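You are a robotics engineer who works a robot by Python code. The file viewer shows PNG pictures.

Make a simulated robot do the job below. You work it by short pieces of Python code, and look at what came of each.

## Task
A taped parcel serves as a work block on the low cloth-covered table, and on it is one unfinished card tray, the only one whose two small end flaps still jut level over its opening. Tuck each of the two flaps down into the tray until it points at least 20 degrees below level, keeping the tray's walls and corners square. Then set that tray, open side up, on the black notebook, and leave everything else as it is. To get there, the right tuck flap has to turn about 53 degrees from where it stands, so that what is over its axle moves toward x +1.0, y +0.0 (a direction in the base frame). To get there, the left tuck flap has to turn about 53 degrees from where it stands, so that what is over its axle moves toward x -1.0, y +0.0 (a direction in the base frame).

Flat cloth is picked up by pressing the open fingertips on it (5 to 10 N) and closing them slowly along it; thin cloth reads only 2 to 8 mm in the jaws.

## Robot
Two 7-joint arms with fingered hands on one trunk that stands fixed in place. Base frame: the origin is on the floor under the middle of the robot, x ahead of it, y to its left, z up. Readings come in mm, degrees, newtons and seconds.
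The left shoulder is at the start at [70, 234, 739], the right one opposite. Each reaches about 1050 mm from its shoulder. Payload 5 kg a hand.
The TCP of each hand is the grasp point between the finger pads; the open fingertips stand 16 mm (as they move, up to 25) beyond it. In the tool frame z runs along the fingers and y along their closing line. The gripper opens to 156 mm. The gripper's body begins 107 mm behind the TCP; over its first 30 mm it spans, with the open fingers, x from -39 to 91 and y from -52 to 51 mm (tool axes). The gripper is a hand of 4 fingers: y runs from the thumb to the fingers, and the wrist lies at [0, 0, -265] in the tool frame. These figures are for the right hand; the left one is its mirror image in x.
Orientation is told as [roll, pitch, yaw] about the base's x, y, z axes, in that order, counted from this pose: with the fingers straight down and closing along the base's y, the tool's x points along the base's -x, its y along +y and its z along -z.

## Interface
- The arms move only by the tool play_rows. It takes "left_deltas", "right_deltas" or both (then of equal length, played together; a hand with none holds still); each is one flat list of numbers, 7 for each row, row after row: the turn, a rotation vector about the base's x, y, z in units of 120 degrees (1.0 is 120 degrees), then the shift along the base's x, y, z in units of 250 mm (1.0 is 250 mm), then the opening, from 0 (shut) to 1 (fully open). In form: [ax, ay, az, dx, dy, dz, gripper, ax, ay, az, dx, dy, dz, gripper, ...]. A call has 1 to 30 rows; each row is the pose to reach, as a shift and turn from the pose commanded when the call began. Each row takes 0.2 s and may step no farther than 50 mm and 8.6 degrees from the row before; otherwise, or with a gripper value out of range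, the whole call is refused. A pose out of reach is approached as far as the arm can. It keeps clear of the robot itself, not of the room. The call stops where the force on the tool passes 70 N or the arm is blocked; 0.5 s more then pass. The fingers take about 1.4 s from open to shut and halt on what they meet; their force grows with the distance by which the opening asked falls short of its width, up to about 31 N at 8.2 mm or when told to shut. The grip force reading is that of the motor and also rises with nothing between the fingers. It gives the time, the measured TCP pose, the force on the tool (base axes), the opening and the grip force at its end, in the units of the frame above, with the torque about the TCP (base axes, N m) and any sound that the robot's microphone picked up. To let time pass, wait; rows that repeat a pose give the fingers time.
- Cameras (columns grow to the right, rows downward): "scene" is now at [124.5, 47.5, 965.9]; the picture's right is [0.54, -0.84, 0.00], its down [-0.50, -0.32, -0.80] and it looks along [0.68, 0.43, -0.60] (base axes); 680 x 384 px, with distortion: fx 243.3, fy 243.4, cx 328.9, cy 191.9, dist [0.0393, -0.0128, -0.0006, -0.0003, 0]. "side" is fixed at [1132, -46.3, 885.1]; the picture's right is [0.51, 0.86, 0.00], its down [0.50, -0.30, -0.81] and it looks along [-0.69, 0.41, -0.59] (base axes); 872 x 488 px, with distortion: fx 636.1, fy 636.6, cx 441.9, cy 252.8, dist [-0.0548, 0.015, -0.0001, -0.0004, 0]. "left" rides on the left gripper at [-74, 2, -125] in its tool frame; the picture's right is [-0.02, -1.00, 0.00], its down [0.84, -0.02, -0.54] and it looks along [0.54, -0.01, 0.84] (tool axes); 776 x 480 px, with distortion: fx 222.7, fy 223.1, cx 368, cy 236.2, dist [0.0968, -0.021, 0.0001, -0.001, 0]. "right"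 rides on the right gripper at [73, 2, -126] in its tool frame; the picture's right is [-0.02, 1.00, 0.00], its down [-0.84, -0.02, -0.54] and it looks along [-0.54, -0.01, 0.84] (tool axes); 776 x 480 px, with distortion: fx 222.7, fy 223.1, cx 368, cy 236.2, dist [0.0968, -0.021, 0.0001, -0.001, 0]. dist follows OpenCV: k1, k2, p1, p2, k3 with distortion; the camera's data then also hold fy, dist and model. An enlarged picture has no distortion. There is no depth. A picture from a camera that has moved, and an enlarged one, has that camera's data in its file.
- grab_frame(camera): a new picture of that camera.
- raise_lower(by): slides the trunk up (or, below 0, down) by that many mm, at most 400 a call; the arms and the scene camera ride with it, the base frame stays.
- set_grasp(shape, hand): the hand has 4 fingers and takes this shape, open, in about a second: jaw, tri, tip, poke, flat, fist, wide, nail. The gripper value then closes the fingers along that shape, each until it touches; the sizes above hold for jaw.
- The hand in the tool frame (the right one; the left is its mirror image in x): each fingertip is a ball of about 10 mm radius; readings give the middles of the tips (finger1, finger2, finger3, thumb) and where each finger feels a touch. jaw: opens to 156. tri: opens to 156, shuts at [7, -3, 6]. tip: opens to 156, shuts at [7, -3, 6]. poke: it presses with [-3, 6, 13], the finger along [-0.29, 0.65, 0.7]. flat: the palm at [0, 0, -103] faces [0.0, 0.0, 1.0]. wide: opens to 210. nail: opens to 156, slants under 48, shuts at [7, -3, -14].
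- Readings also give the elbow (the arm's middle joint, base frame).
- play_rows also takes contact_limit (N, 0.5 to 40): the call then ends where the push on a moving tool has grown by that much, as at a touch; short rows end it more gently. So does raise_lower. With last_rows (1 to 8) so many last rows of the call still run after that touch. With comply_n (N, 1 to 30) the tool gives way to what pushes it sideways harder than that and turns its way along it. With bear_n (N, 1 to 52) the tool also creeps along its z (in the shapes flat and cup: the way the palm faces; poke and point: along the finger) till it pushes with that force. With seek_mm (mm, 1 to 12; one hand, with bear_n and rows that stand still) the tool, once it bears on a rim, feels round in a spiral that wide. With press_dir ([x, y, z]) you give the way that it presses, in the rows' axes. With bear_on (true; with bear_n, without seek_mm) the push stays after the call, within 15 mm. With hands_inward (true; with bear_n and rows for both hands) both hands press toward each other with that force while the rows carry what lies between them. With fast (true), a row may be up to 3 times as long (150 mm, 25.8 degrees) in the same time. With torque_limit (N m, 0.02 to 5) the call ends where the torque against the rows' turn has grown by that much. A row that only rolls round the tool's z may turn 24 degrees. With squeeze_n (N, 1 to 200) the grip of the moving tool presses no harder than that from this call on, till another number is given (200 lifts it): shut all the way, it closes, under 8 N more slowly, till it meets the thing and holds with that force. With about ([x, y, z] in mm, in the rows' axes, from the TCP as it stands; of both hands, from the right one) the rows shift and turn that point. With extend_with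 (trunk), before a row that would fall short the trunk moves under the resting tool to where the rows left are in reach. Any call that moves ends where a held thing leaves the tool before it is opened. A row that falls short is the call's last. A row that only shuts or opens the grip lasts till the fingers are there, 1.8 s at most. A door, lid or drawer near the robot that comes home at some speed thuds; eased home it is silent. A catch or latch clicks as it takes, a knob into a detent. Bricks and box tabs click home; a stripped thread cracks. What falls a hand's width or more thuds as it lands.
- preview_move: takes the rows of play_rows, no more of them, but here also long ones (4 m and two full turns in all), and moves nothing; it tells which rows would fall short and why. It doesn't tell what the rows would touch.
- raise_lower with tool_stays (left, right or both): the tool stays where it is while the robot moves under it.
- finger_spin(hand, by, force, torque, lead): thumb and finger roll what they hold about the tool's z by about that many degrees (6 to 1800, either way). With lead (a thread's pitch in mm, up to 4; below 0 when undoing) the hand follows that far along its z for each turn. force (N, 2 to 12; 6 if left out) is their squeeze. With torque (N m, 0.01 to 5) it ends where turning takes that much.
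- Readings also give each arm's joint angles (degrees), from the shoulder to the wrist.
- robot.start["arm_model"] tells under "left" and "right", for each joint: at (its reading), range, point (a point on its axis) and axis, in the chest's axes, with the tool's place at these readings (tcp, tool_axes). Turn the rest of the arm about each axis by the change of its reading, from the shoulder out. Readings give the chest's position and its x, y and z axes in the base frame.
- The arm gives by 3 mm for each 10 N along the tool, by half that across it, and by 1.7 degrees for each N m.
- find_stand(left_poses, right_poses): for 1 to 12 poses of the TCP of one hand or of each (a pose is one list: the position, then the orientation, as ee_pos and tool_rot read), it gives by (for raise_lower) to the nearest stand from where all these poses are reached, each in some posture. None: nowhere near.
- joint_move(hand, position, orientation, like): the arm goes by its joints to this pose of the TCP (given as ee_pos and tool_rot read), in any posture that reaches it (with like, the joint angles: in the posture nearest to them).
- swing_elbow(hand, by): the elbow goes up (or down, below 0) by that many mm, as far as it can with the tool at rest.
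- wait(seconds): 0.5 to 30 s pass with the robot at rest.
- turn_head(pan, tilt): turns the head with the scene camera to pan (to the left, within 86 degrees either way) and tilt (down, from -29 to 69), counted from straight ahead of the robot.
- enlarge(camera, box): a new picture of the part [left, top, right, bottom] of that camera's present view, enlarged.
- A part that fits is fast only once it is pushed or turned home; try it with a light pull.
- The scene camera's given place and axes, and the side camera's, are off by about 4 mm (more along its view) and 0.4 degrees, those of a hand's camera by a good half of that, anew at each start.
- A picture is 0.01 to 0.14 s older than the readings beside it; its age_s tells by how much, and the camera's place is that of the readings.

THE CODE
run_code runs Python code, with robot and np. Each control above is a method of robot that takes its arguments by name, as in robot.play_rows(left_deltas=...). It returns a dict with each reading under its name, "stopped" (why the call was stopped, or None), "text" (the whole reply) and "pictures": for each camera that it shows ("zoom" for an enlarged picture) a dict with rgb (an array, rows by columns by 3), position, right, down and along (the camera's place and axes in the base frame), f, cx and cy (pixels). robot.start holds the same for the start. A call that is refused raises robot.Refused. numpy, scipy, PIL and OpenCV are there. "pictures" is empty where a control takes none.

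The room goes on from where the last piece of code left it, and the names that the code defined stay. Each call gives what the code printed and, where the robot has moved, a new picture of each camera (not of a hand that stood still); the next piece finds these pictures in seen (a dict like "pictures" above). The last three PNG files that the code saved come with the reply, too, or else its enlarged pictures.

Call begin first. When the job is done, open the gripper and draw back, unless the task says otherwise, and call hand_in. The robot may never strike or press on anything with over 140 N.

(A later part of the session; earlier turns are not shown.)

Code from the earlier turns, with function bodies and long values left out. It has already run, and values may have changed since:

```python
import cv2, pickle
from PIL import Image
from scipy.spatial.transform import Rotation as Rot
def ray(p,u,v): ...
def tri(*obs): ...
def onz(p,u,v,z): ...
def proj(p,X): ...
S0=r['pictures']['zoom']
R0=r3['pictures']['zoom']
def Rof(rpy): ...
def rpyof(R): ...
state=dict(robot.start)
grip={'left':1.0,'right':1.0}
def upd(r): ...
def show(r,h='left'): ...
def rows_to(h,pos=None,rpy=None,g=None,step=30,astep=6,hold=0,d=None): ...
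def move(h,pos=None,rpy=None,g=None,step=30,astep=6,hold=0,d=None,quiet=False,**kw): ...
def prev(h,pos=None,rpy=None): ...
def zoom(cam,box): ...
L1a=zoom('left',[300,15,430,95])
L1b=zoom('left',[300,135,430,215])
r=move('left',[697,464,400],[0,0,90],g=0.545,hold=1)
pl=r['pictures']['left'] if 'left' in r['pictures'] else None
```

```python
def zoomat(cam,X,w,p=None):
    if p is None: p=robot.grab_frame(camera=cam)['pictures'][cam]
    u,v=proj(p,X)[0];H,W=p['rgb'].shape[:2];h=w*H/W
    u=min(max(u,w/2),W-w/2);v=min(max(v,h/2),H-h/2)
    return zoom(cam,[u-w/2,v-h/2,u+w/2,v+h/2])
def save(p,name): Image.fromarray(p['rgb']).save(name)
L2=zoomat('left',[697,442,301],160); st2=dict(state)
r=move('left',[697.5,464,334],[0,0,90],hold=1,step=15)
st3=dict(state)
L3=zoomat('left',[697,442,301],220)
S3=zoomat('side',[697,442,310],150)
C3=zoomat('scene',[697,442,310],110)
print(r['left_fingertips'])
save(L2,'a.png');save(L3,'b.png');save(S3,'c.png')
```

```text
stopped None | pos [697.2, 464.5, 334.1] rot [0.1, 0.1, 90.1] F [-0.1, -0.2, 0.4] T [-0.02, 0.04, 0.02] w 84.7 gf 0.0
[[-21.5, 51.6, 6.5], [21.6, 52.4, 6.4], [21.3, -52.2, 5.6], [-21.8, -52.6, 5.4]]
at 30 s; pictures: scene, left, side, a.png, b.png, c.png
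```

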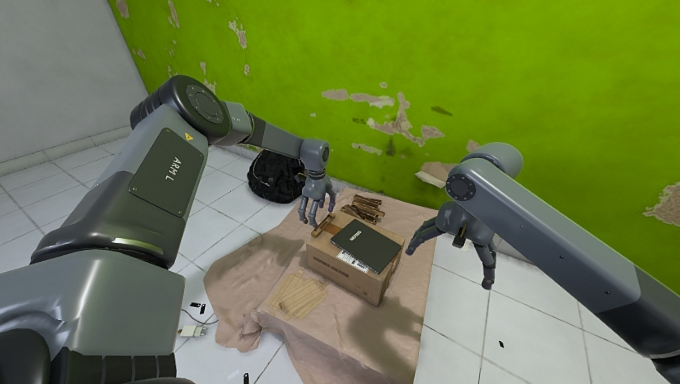

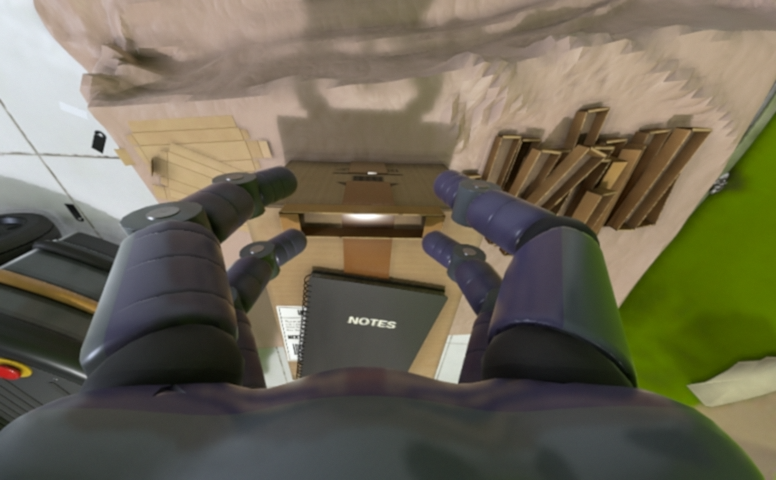

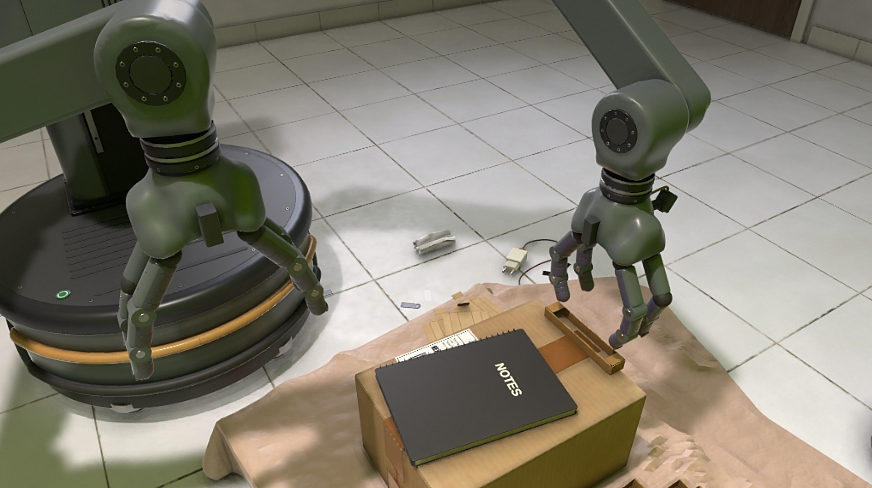

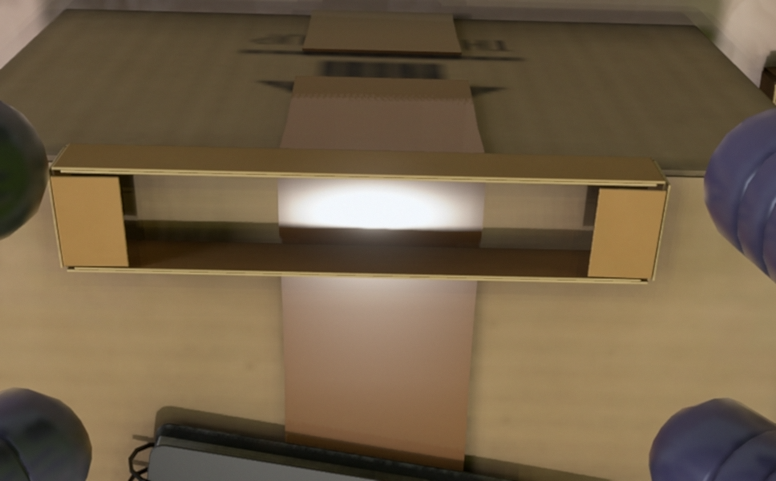

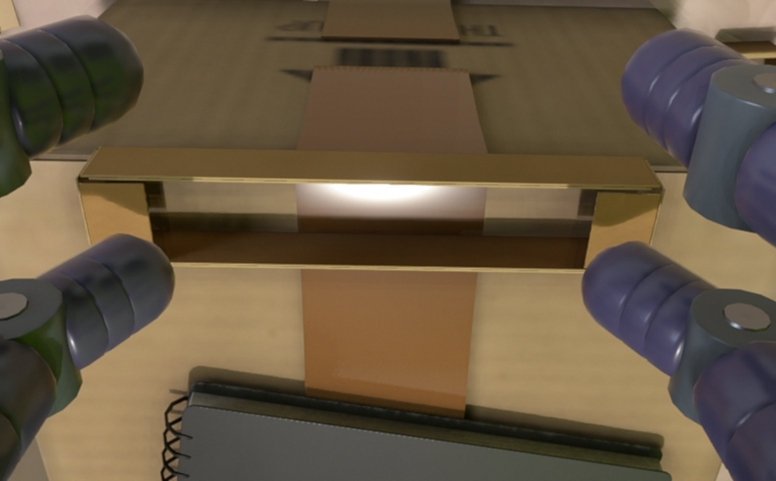

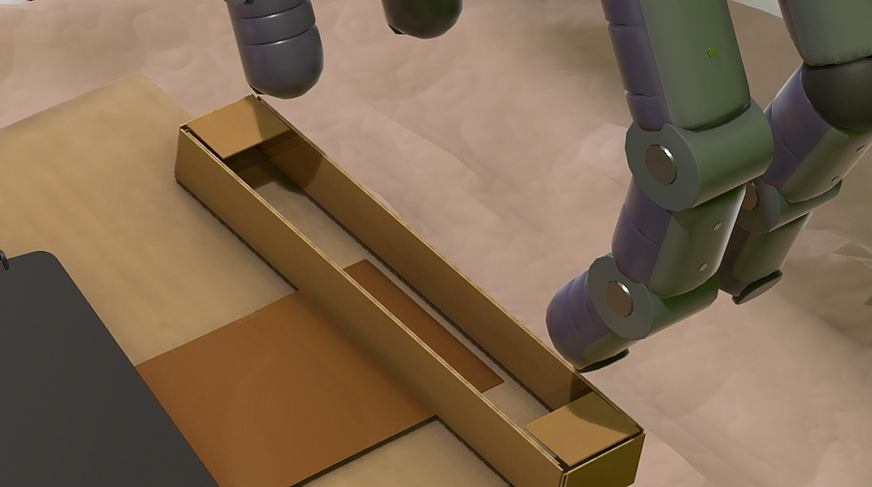

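```python
def tips(st,h='left'):
    R=Rof(st[h+'_tool_rot']);return np.array(st[h+'_ee_pos'])+np.array(st[h+'_fingertips'])@R.T
def circ(p,X,r):
    d=X-p['position'];d/=np.linalg.norm(d);a=np.cross(d,[0,0.3,1]);a/=np.linalg.norm(a);b=np.cross(d,a)
    t=np.linspace(0,2*np.pi,60);return proj(p,X+r*(np.outer(np.cos(t),a)+np.outer(np.sin(t),b)))
def over(p,polys=[],balls=[],r=10,s=1):
    im=cv2.resize(p['rgb'],None,fx=s,fy=s,interpolation=cv2.INTER_CUBIC).copy()
    for P in polys:
        cv2.polylines(im,[(((proj(p,P)+.5)*s-.5)*16).astype(np.int32)],True,(0,255,255),1,cv2.LINE_AA,4)
    for X in balls:
        cv2.polylines(im,[(((circ(p,X,r)+.5)*s-.5)*16).astype(np.int32)],True,(255,0,0),1,cv2.LINE_AA,4)
    return im
T=tips(st3);print(T)
rim=np.array([[632.2,429.9,301],[763.5,430.1,301],[763.5,454.1,301],[632.2,453.8,301]])
for p,n in((L3,'a'),(S3,'b'),(C3,'c')):
    Image.fromarray(over(p,[rim],T,s=1.5)).save(n+'.png')
print(S3['f'],L3['f'])
```

```text
[[645.55130759 485.89866848 327.65255405]
 [644.82670779 442.79758079 327.82917366]
 [749.42725994 443.28122101 328.44608655]
 [749.75238364 486.3821363  328.57016416]]
3649.3 796.0
at 30 s; pictures: a.png, b.png, c.png
```

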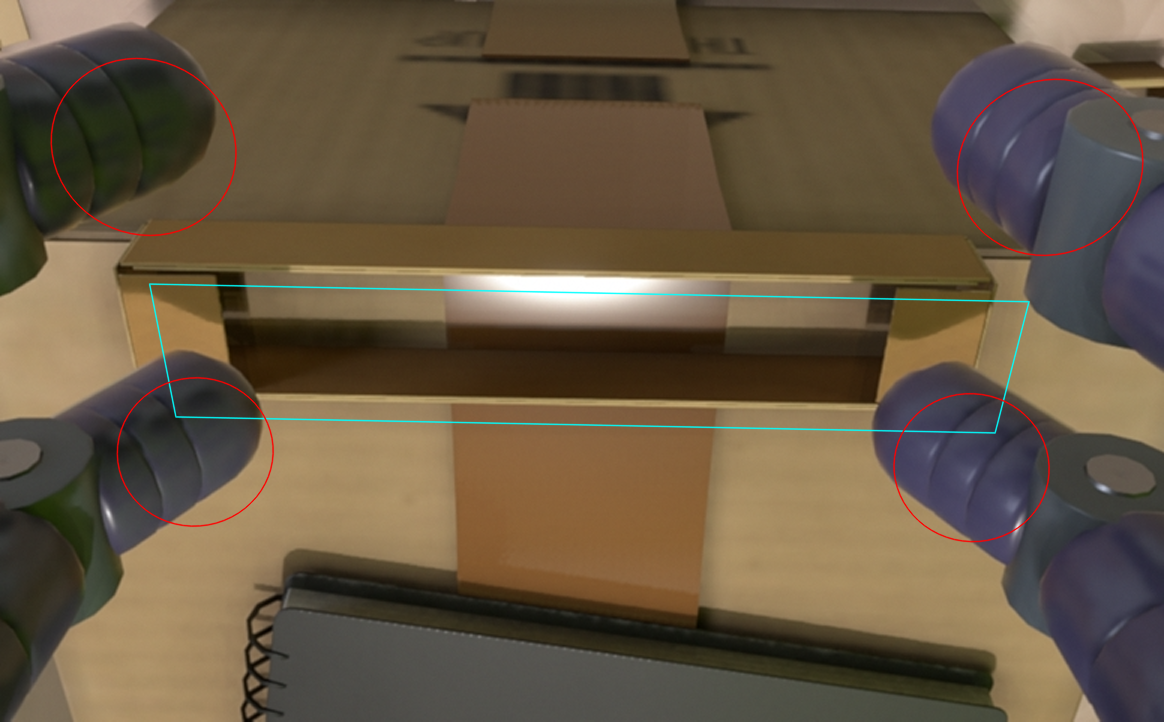

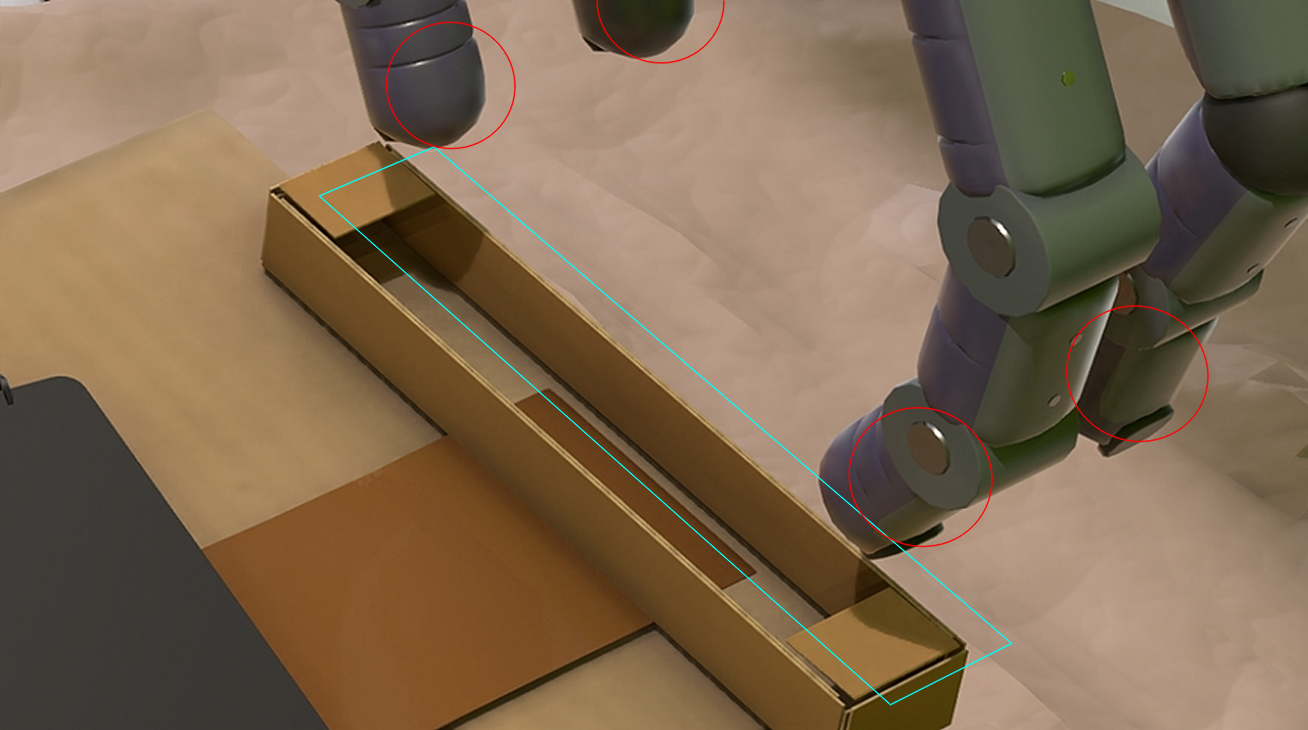

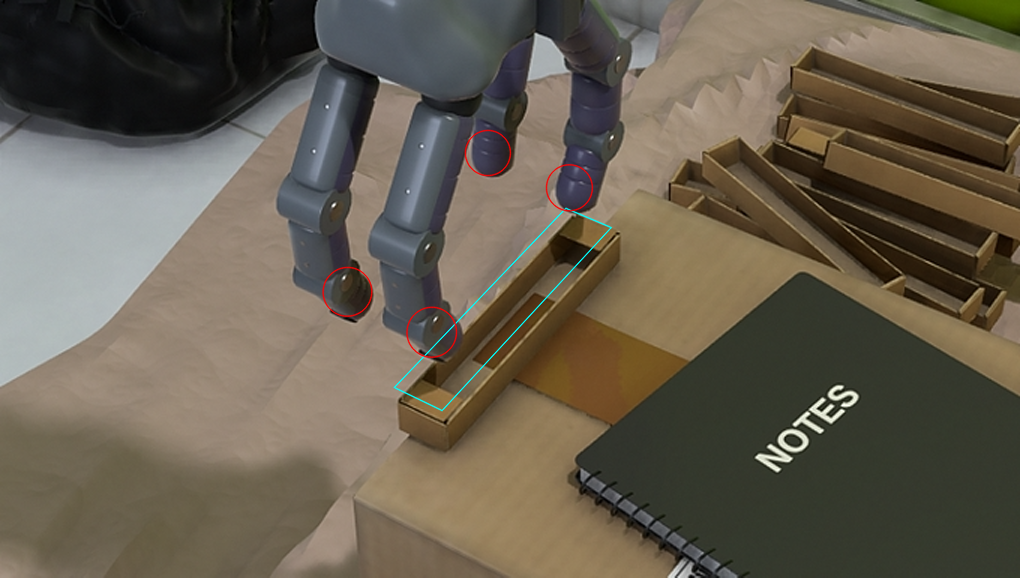

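```python
from scipy.optimize import least_squares
obs=[('left',L1a,dict(D=(299,274),C=(443,277),H=(284,148),G=(460,153))),
('left',L1b,dict(B=(313,281),A=(420,282),F=(305,349),E=(428,350),N=(694,281))),
('left',L2,dict(B=(119,176),A=(128,266),D=(599,187),C=(588,277),F=(51,170),H=(667,183),E=(66,271),G=(648,283))),
('left',L3,dict(B=(144,182),D=(597,191),F=(78,179),H=(663,190))),
('side',S0,dict(A=(290,143),B=(342,119),C=(521,346),D=(573,321))),
('side',S3,dict(A=(223,158),B=(291,129),C=(524,427),D=(593,393),t1=(281,56),t2=(592,326))),
('right',R0,dict(A=(448,133),B=(507,131),C=(261,378),D=(314,378))),
('scene',C3,dict(A=(301,263),B=(283,255),C=(400,165),D=(381,157),t2=(385,127),t3=(327,104))),
('left',L3,dict(t1=(124,284),t2=(633,291),t0=(84,76),t3=(683,87)))]
for o in obs: o[2].pop('N',None)
names=list('ABCDEFGH');cams=['left','side','right','scene']
X0=dict(A=[647,432,301],B=[647,452,301],C=[749,432,301],D=[749,452,301],E=[633,430,301],F=[633,454,301],G=[763,430,301],H=[763,454,301])
def corr(p,c):
    q=dict(p);M=np.stack([p['right'],p['down'],p['along']],1)
    q['position']=p['position']+M@c[:3];M2=M@Rot.from_rotvec(c[3:],degrees=True).as_matrix()
    q['right'],q['down'],q['along']=M2.T;return q
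T3=tips(st3)
def res(x,usetips=True,verbose=False):
    cs={c:x[6*i:6*i+6] for i,c in enumerate(cams)};P={n:x[24+3*i:27+3*i] for i,n in enumerate(names)}
    for i in range(4):P['t%d'%i]=T3[i]
    out=[]
    for c,p,o in obs:
        q=corr(p,cs[c])
        for n,uv in o.items():
            if n[0]=='t' and not usetips: continue
            dist=(P[n]-q['position'])@q['along']
            e=(proj(q,P[n])[0]-uv)*dist/p['f']
            if verbose: print(c,n,e.round(1),end='; ')
            out+=list(e/(0.8 if n[0]=='t' else 0.4))
    for c in cams:
        s=0.6 if c in('left','right') else 1
        out+=list(cs[c][:3]/(np.array([3,3,5])*s))+list(cs[c][3:]/(0.4*s))
    return np.array(out)
x0=np.r_[np.zeros(24),np.concatenate([X0[n] for n in names])]
for ut in(False,True):
    s=least_squares(res,x0,args=(ut,));print('cost',s.cost);print(s.x[:24].reshape(4,6).round(2));print(s.x[24:].reshape(-1,3).round(1))
    print(np.sqrt(np.diag(np.linalg.inv(s.jac.T@s.jac)))[24:27])
res(s.x,True,True)
CS={c:s.x[6*i:6*i+6] for i,c in enumerate(cams)};PT={n:s.x[24+3*i:27+3*i] for i,n in enumerate(names)}
rim=np.array([PT[k] for k in 'EGHF'])
for p,n,c in((L3,'a','left'),(S3,'b','side'),(C3,'c','scene')):
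    Image.fromarray(over(corr(p,CS[c]),[rim],T3,r=9.5,s=1.5)).save(n+'.png')
```

```text
cost 156.1264602136274
[[ 0.22  3.66  1.27  0.2   0.4   0.92]
 [ 0.83  0.71  3.78 -0.17  0.12  0.4 ]
 [-0.84 -2.22 -3.86  0.08 -0.19 -0.28]
 [ 6.05  1.01  9.44 -0.24 -0.66 -0.96]]
[[641.3 429.1 294.4]
 [641.5 449.1 293.9]
 [746.8 427.7 295.3]
 [746.9 448.  295.1]
 [627.1 426.5 293.9]
 [627.6 451.  295.4]
 [760.8 425.6 295.2]
 [760.8 450.5 297.9]]
[0.28625212 0.29653947 2.07532366]
cost 188.8145126038209
[[ 0.54  5.24 -2.63  0.03  0.39  0.6 ]
 [ 2.1  -1.23  3.38 -0.03  0.12  0.25]
 [ 0.56 -0.82 -5.61  0.02  0.02 -0.08]
 [ 6.65  0.75  9.74  0.03 -0.68 -0.67]]
[[641.9 429.6 300.5]
 [642.1 449.6 300.1]
 [746.8 428.5 301.3]
 [746.9 448.8 301. ]
 [627.4 426.6 299.1]
 [627.7 451.  300.2]
 [760.7 426.3 299.9]
 [760.8 451.1 302.4]]
[0.26687706 0.26861086 0.57625006]
left D [ 0.2 -0.4]; left C [-0.3 -0.1]; left H [-0.3 -0.4]; left G [0.  0.1]; left B [-0.3 -0.1]; left A [-1.   0.4]; left F [0.1 0.3]; left E [0.1 0.4]; left B [0.3 0. ]; left A [ 0.2 -1. ]; left D [0.7 0.7]; left C [ 0.5 -0.3]; left F [ 0.4 -0.2]; left H [0.3 0.1]; left E [ 0.4 -0.2]; left G [ 0.1 -0. ]; left B [-0.5  0.7]; left D [-0.2  1.1]; left F [-0.1  0.1]; left H [-0.9  0.1]; side A [ 0.4 -0.5]; side B [-0.4  0.7]; side C [-0.2  0.3]; side D [-0.1  0.3]; side A [ 0.3 -0.4]; side B [-0.6  0.3]; side C [-0.1 -0.3]; side D [-0.2 -0.1]; side t1 [1.4 0.4]; side t2 [ 2.1 -1.6]; right A [ 0.6 -0.4]; right B [-0.6 -0.1]; right C [1.  0.5]; right D [-1.  0.]; scene A [3.4 1.4]; scene B [-1.6 -1.6]; scene C [1.1 1.6]; scene D [-3.4 -0.6]; scene t2 [ 0.1 -1.1]; scene t3 [ 2.5 -1.8]; left t1 [ 0.5 -1.3]; left t2 [ 0.2 -1.7]; left t0 [ 1.3 -0.2]; left t3 [-0.3 -0.8];
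at 30 s; pictures: a.png, b.png, c.png
```

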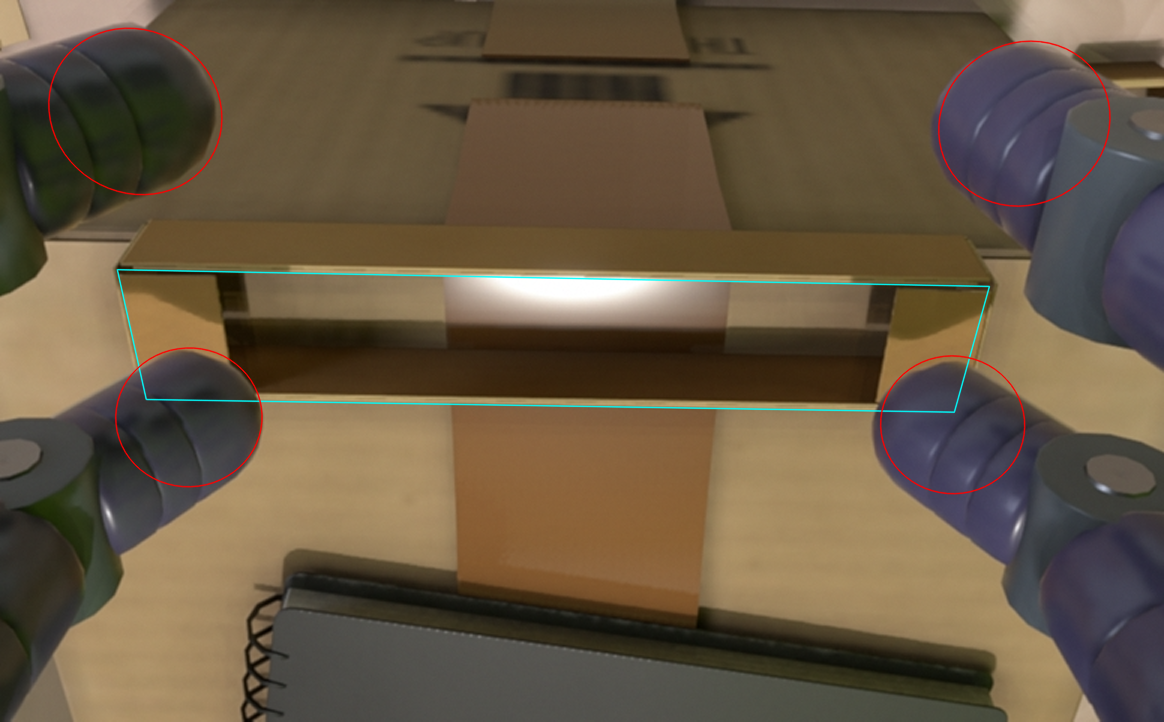

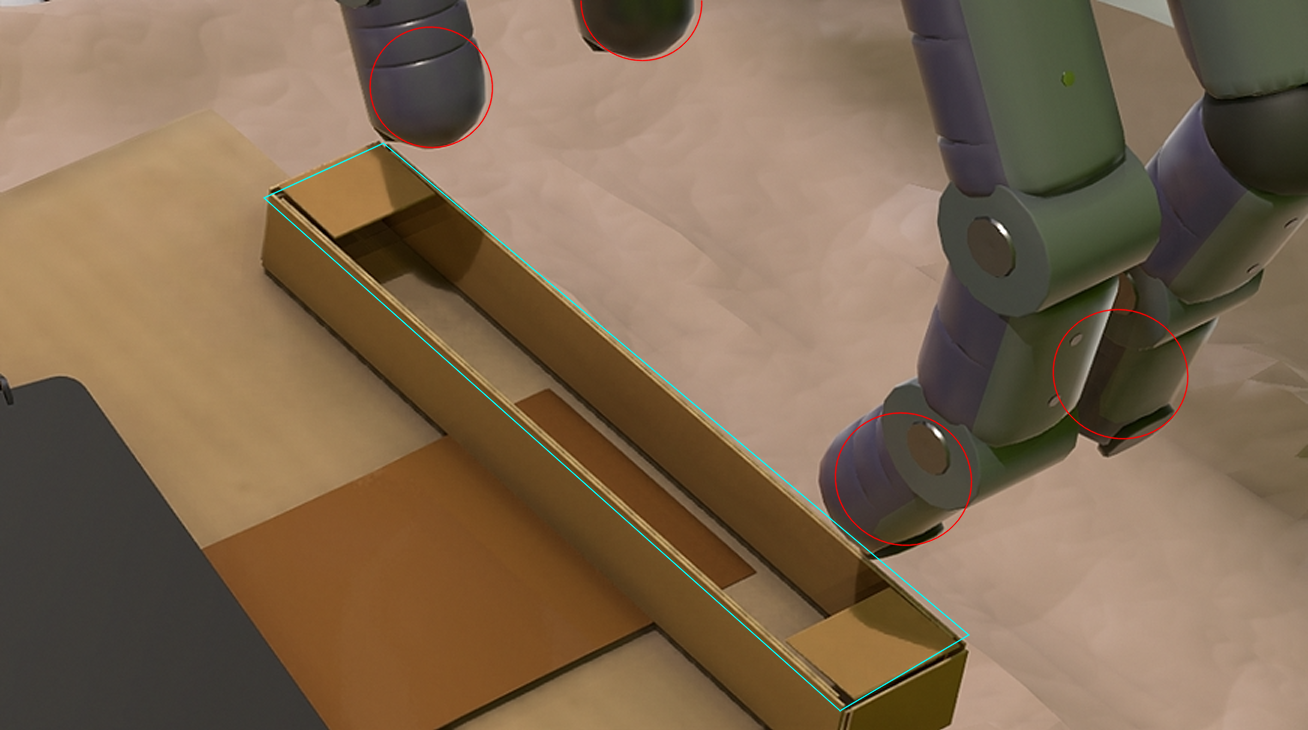

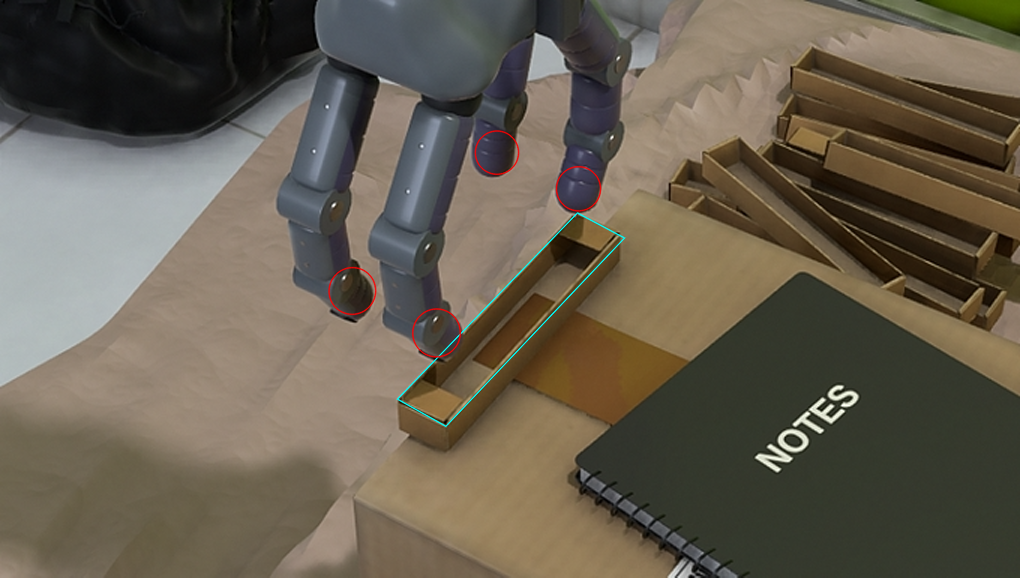

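```python
r=move('left',[694.3,461,334],[0,0,89.7],hold=1)
def frame(z,x):
    z=np.array(z,float);z/=np.linalg.norm(z);x=np.array(x,float);x-=z*(x@z);x/=np.linalg.norm(x)
    return np.stack([x,np.cross(z,x),z],1)
for z,x,cam in [((0.6,0.5,-0.62),(-0.64,0.77,0),(380,440,470)),((0.35,0.55,-0.76),(-0.9,0.3,-0.2),(400,440,480)),((0.3,0.6,-0.74),(-0.8,-0.2,-0.5),(400,440,450))]:
    R=frame(z,x);tcp=np.array(cam)-R@np.array([73,2,-126]);print('tcp',tcp.round(),'rpy',rpyof(R).round(),'wrist',(tcp-265*R[:,2]).round(),'along',(R@[-.54,0,.84]).round(2))
    d=np.array([695,439,305])-cam;d=R.T@d;print('px',368+222*(d@[0,1,0])/(d@[-.54,0,.84]),236+222*(d@[-.84,0,-.54])/(d@[-.54,0,.84]))
    prev('right',tcp,rpyof(R))
print(state['left_elbow'])
```

```text
stopped None | pos [694.0, 461.3, 333.7] rot [-0.4, -0.3, 89.5] F [-0.5, 0.2, -0.1] T [0.0, 0.03, 0.01] w 84.7 gf 0.1
tcp [502. 446. 390.] rpy [ 52.   0. -50.] wrist [342. 313. 555.] along [ 0.85  0.01 -0.52]
px 381.15162191068794 243.86493109932408
every row is in reach
right fingertips at the last pose, as now bent (base frame): [[532.0, 501.0, 455.0], [560.0, 467.0, 455.0], [478.0, 398.0, 319.0], [449.0, 432.0, 319.0]]
tcp [512. 485. 398.] rpy [ 39. -12. -18.] wrist [419. 340. 599.] along [ 0.8   0.29 -0.53]
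px 318.3174820021696 285.8050678720713
every row is in reach
right fingertips at the last pose, as now bent (base frame): [[503.0, 563.0, 443.0], [544.0, 550.0, 452.0], [523.0, 414.0, 345.0], [483.0, 428.0, 336.0]]
tcp [500. 530. 393.] rpy [ 30. -31.  14.] wrist [420. 371. 589.] along [ 0.7   0.62 -0.35]
px 193.9882722618745 269.2240722202014
right hand would fall short: row 9 (row 9: the arm would meet the robot's body; short by 20.0 mm and 2.0 degrees; no clear posture reaches the last pose from here; it does with the tool turned by [12.0, 3.0, 8.0] degrees about the base axes; with extend_with the robot looks for a place from which the rows are in reach)
right fingertips at the last pose, as now bent (base frame): [[442.0, 596.0, 416.0], [479.0, 605.0, 438.0], [560.0, 471.0, 362.0], [523.0, 462.0, 340.0]]
[331.6, 458.4, 820.1]
at 31 s; pictures: scene, left, side
```

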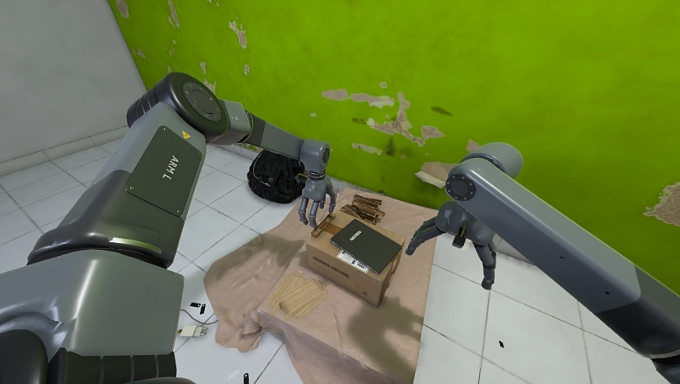

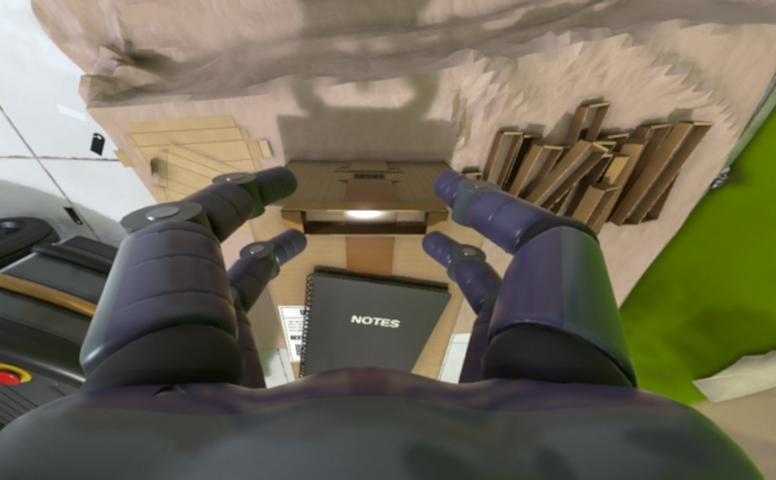

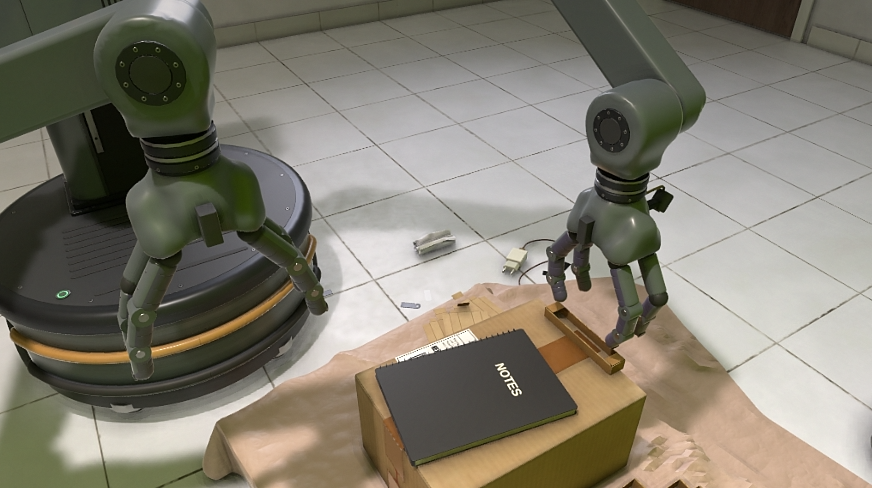

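```python
r=move('right',[490,250,440],[26,0,-25])
r=move('right',[497,446,385],[52,0,-50],hold=1)
print(r['right_elbow'],r['right_joint angles']);show(r,'left')
R4=zoomat('right',[690,439,315],140);st4=dict(state);print(R4['position'])
```

```text
stopped None | pos [489.2, 248.7, 440.1] rot [26.1, 0.1, -25.1] F [0.3, -0.2, -0.8] T [0.0, -0.01, 0.03] w 155.7 gf 0.1
stopped None | pos [496.1, 447.8, 383.9] rot [51.8, -0.4, -49.7] F [0.5, -0.3, -0.5] T [0.03, 0.01, 0.0] w 155.7 gf 0.0
[310.8, -113.1, 509.8] [46.7, -14.7, -93.0, 80.8, 1.4, -64.9, 65.7]
stopped None | pos [693.9, 461.5, 333.2] rot [-0.3, -0.1, 89.6] F [-0.1, -0.1, 0.1] T [-0.02, 0.01, 0.01] w 84.7 gf 0.1
[374.3 441.1 463.1]
at 35 s; pictures: scene, right, side, 053_zoom.png
```

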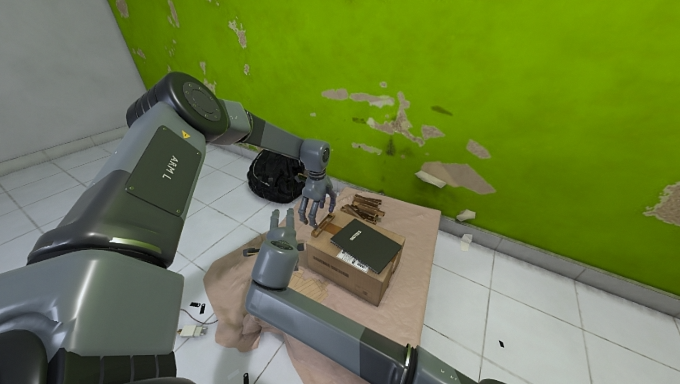

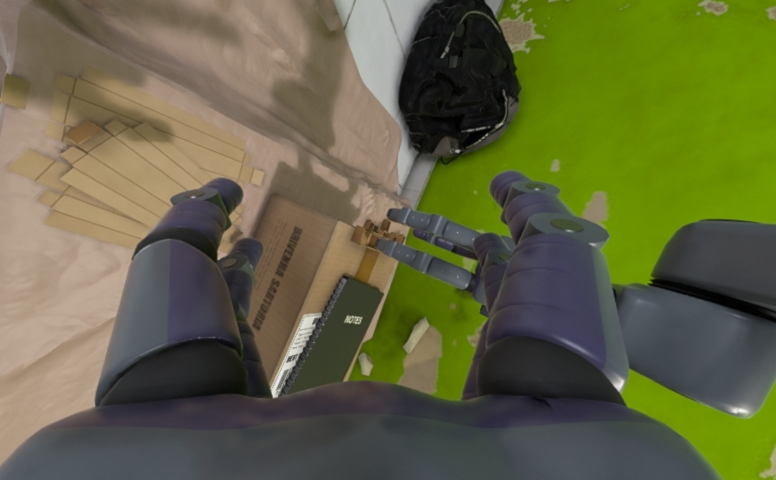

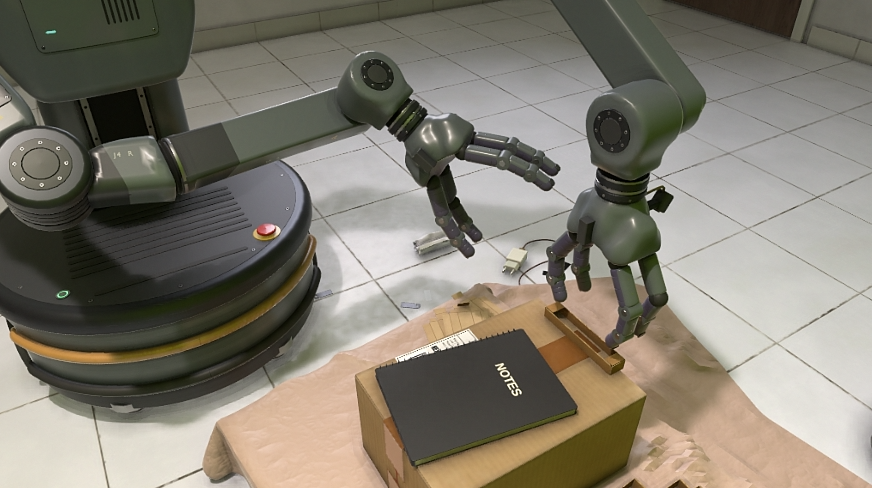

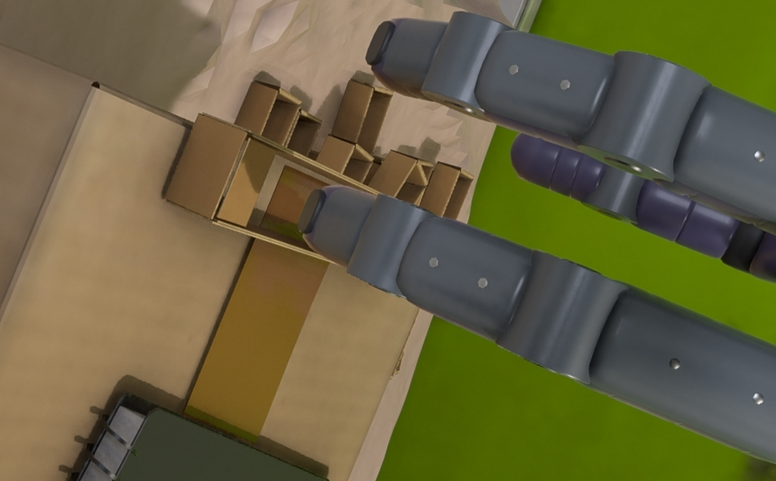

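```python
def rect(p,X,ppm=10,size=(800,600),up=(0,0,1)):
    a=np.array(X,float)-p['position'];D=np.linalg.norm(a);a/=D
    rr=np.cross(a,up);rr/=np.linalg.norm(rr);dd=np.cross(a,rr)
    q=dict(position=p['position'],right=rr,down=dd,along=a,f=ppm*D,cx=size[0]/2,cy=size[1]/2)
    K=lambda c:np.array([[c['f'],0,c['cx']],[0,c['f'],c['cy']],[0,0,1]])
    M=lambda c:np.stack([c['right'],c['down'],c['along']])
    H=K(q)@M(q)@np.linalg.inv(M(p))@np.linalg.inv(K(p))
    q['rgb']=cv2.warpPerspective(p['rgb'],H,size,flags=cv2.INTER_CUBIC);return q
def look(tag=''):
    global LL,SS,RR
    RR=zoomat('right',[660,439,305],125);LL=zoomat('left',[694,439,301],200);SS=zoomat('side',[697,439,303],140)
    save(rect(corr(RR,CS['right']),[640,439.5,303],ppm=10),'a.png')
    Image.fromarray(over(LL,s=1.5)).save('b.png');Image.fromarray(over(SS,s=1.5)).save('c.png')
r=move('left',[694.3,461.2,321],[0,0,89.7],hold=2,step=4)
look();st5=dict(state);print(tips(state))
```

```text
stopped None | pos [694.7, 460.3, 321.7] rot [0.2, 0.2, 89.5] F [-0.8, -0.6, 0.7] T [0.0, 0.0, -0.01] w 84.7 gf 0.1
[[643.26701761 482.22747532 315.30514671]
 [642.09129374 439.13671595 315.55838507]
 [746.69209727 438.52540621 315.99220822]
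 [747.46889514 481.62069906 316.04036245]]
at 36 s; pictures: scene, left, side, a.png, b.png, c.png
```

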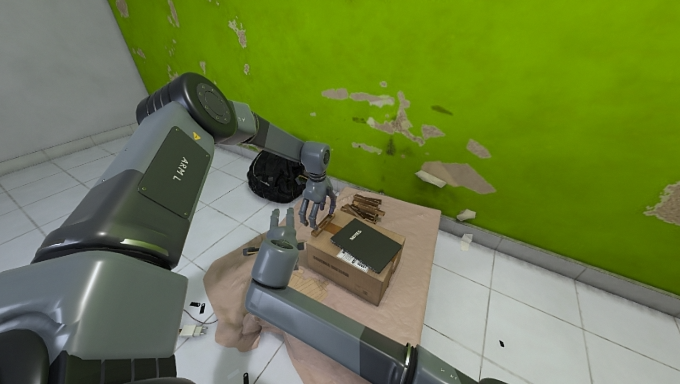

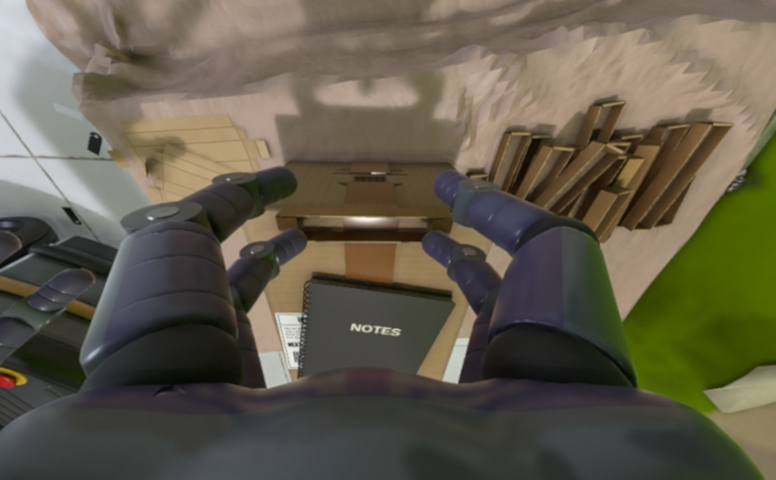

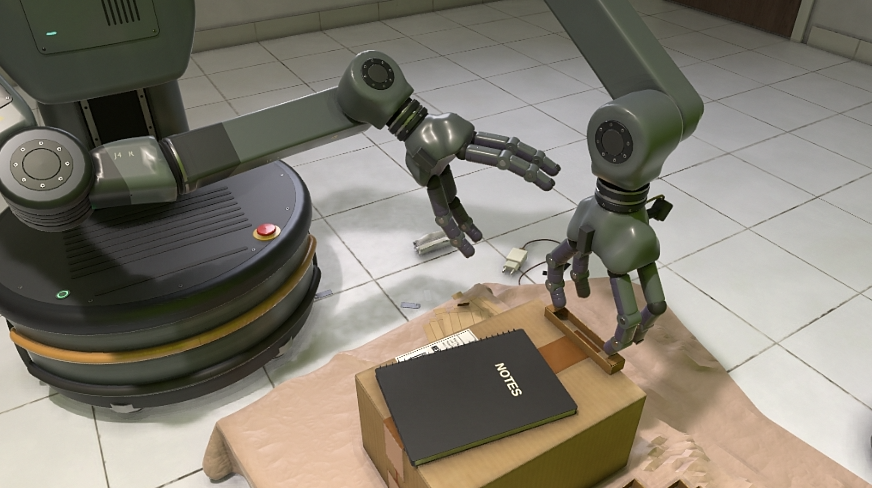

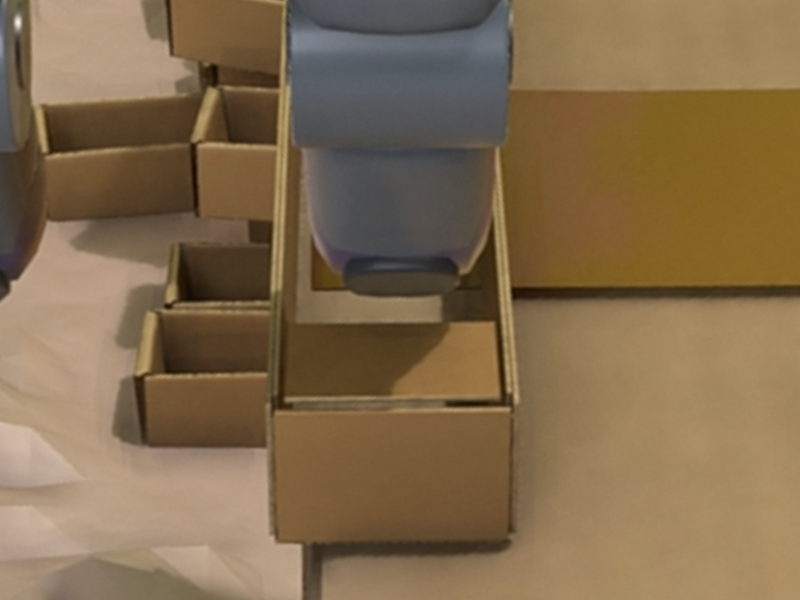

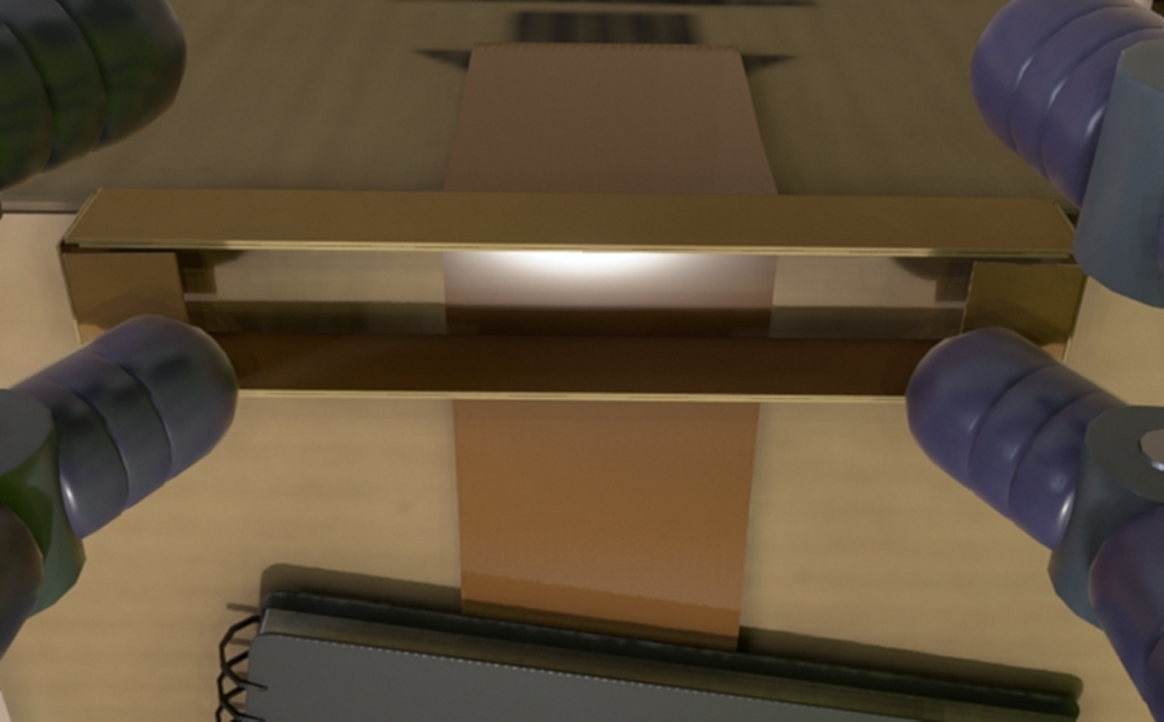

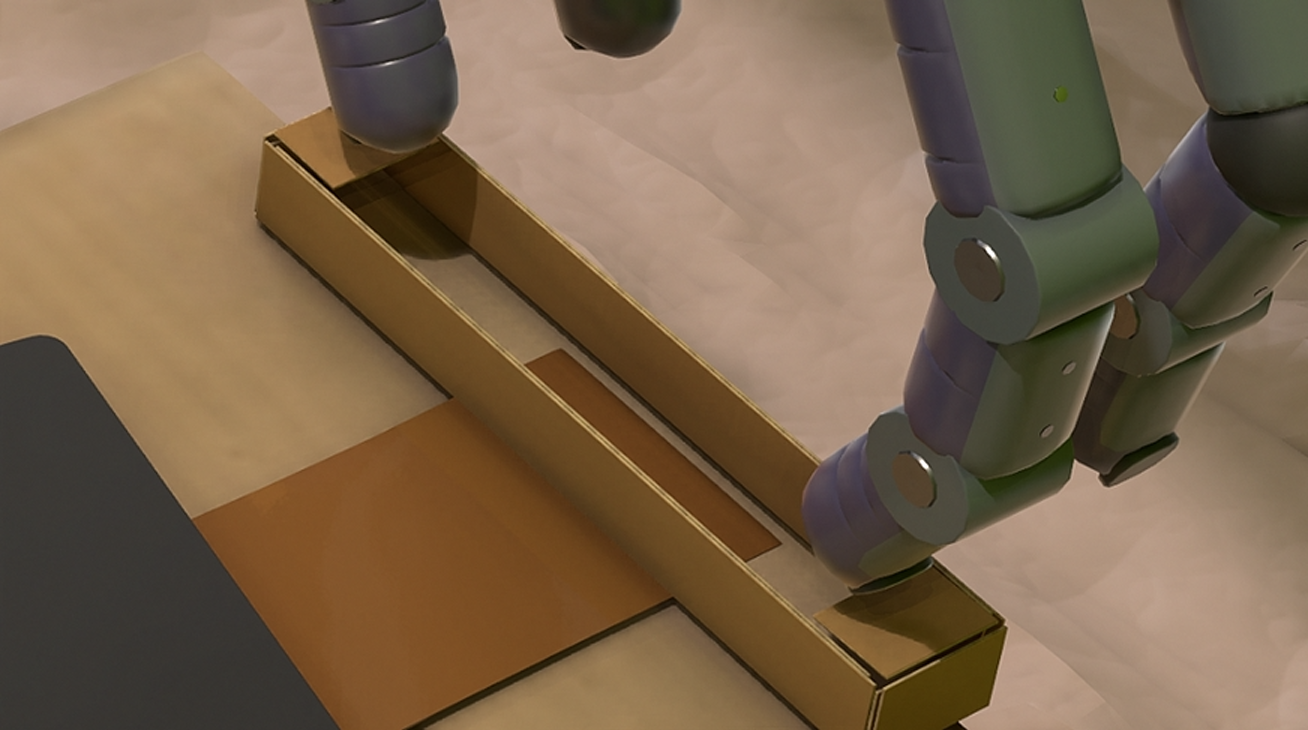

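```python
def onplane(p,u,v,ax,val):
    o,d=ray(p,u,v);return (o+d*(val-o[ax])/d[ax]).round(1)
Sc=corr(SS,CS['side']);Lc=corr(LL,CS['left']);Rc=corr(RR,CS['right'])
print('far pin side',onplane(Sc,913/1.5,478/1.5,1,438.5-11.5),'mid pin',onplane(Sc,979/1.5,268/1.5,1,438.5-11.8))
L3c=corr(L3,CS['left'])
print('far pin left',onplane(L3c,1120/1.5,475/1.5,1,443.2+11.5)-T3[2],'near pin',onplane(L3c,10/1.5,458/1.5,1,442.8+11.5)-T3[1])
print('far nail front corner',onplane(Sc,853/1.5,590/1.5,1,438.5-5),'back', onplane(Sc,931/1.5,562/1.5,1,438.5+5))
print('flap tip',onplane(Sc,815/1.5,615/1.5,1,428.5),'hinge',onplane(Sc,880/1.5,677/1.5,1,428.5),'near tip',onplane(Sc,335/1.5,188/1.5,1,429.5),onplane(Sc,279/1.5,136/1.5,1,429.5))
save(rect(Sc,[748,438,308],ppm=14,size=(900,700)),'a.png')
save(rect(Sc,[640,438,305],ppm=14,size=(900,700)),'b.png')
```

```text
far pin side [759.6 427.  338.8] mid pin [762.9 426.7 378.9]
far pin left [10.17274006 11.41877899 26.65391345] near pin [-11.62670779  11.50241921  25.47082634]
far nail front corner [748.7 433.5 305.1] back [752.6 443.5 308.6]
flap tip [747.3 428.5 301.6] hinge [760.2 428.5 301. ] near tip [642.3 429.5 300.3] [628.8 429.5 300.7]
at 36 s; pictures: a.png, b.png
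```

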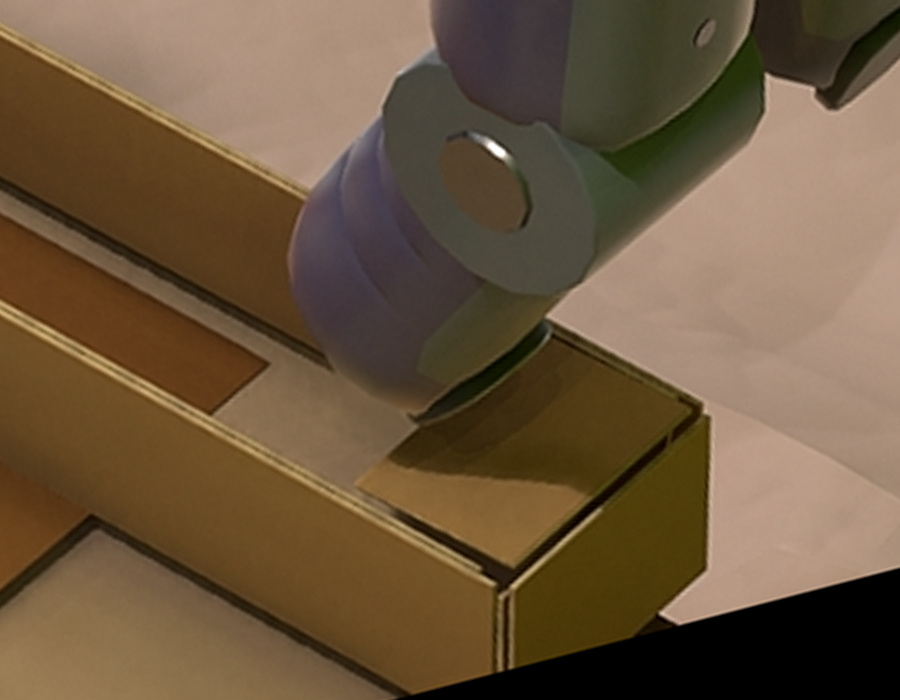

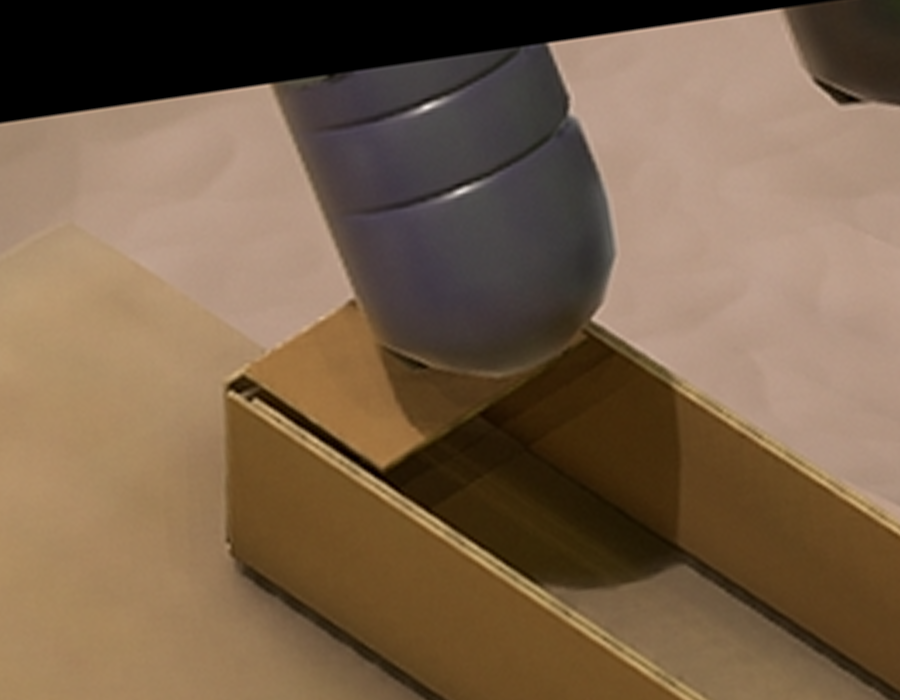

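```python
r=move('left',d=[0,0.6,0],g=0.566,hold=2)
print(r['left_fingertips'])
r=move('left',d=[0,0,-7],step=1.5,hold=3,contact_limit=4)
print(r['text'][:400])
look();print(tips(state))
```

```text
stopped None | pos [695.6, 461.9, 320.2] rot [0.1, 0.1, 89.5] F [-0.4, -0.3, 0.0] T [0.05, -0.01, 0.02] w 87.4 gf 0.0
[[-21.7, 53.2, 5.7], [22.1, 53.3, 6.1], [22.4, -53.7, 6.1], [-21.7, -54.6, 6.0]]
stopped None | pos [694.1, 462.2, 314.7] rot [0.2, 0.1, 89.5] F [-0.7, 0.6, 0.7] T [-0.01, 0.02, 0.02] w 88.1 gf 0.1
clock: 38.7
left_ee_pos: [694.1, 462.2, 314.7]
left_tool_rot: [0.2, 0.1, 89.5]
left_ft_force: [-0.7, 0.6, 0.7]
left_mean force: [-0.36, 0.25, -0.23]
left_torque: [-0.01, 0.02, 0.02]
left_grip_width: 88.1
left_gripper_force: 0.1
left_shape: jaw
left_fingertips: [[-21.7, 53.2, 5.7], [22.1, 53.3, 6.1], [22.4, -53.7, 6.1], [-21.7, -54.6, 6.0]]
left_joint angles: [-66.9, 144.0, 8.0, 62.4, -27.3, 51.0, 
[[641.07173538 484.35393934 309.14787215]
 [640.58811583 440.55586116 308.82466965]
 [747.5807661  439.32148757 308.45169411]
 [748.8659165  483.41205338 308.47158279]]
at 39 s; pictures: scene, left, side, a.png, b.png, c.png
```

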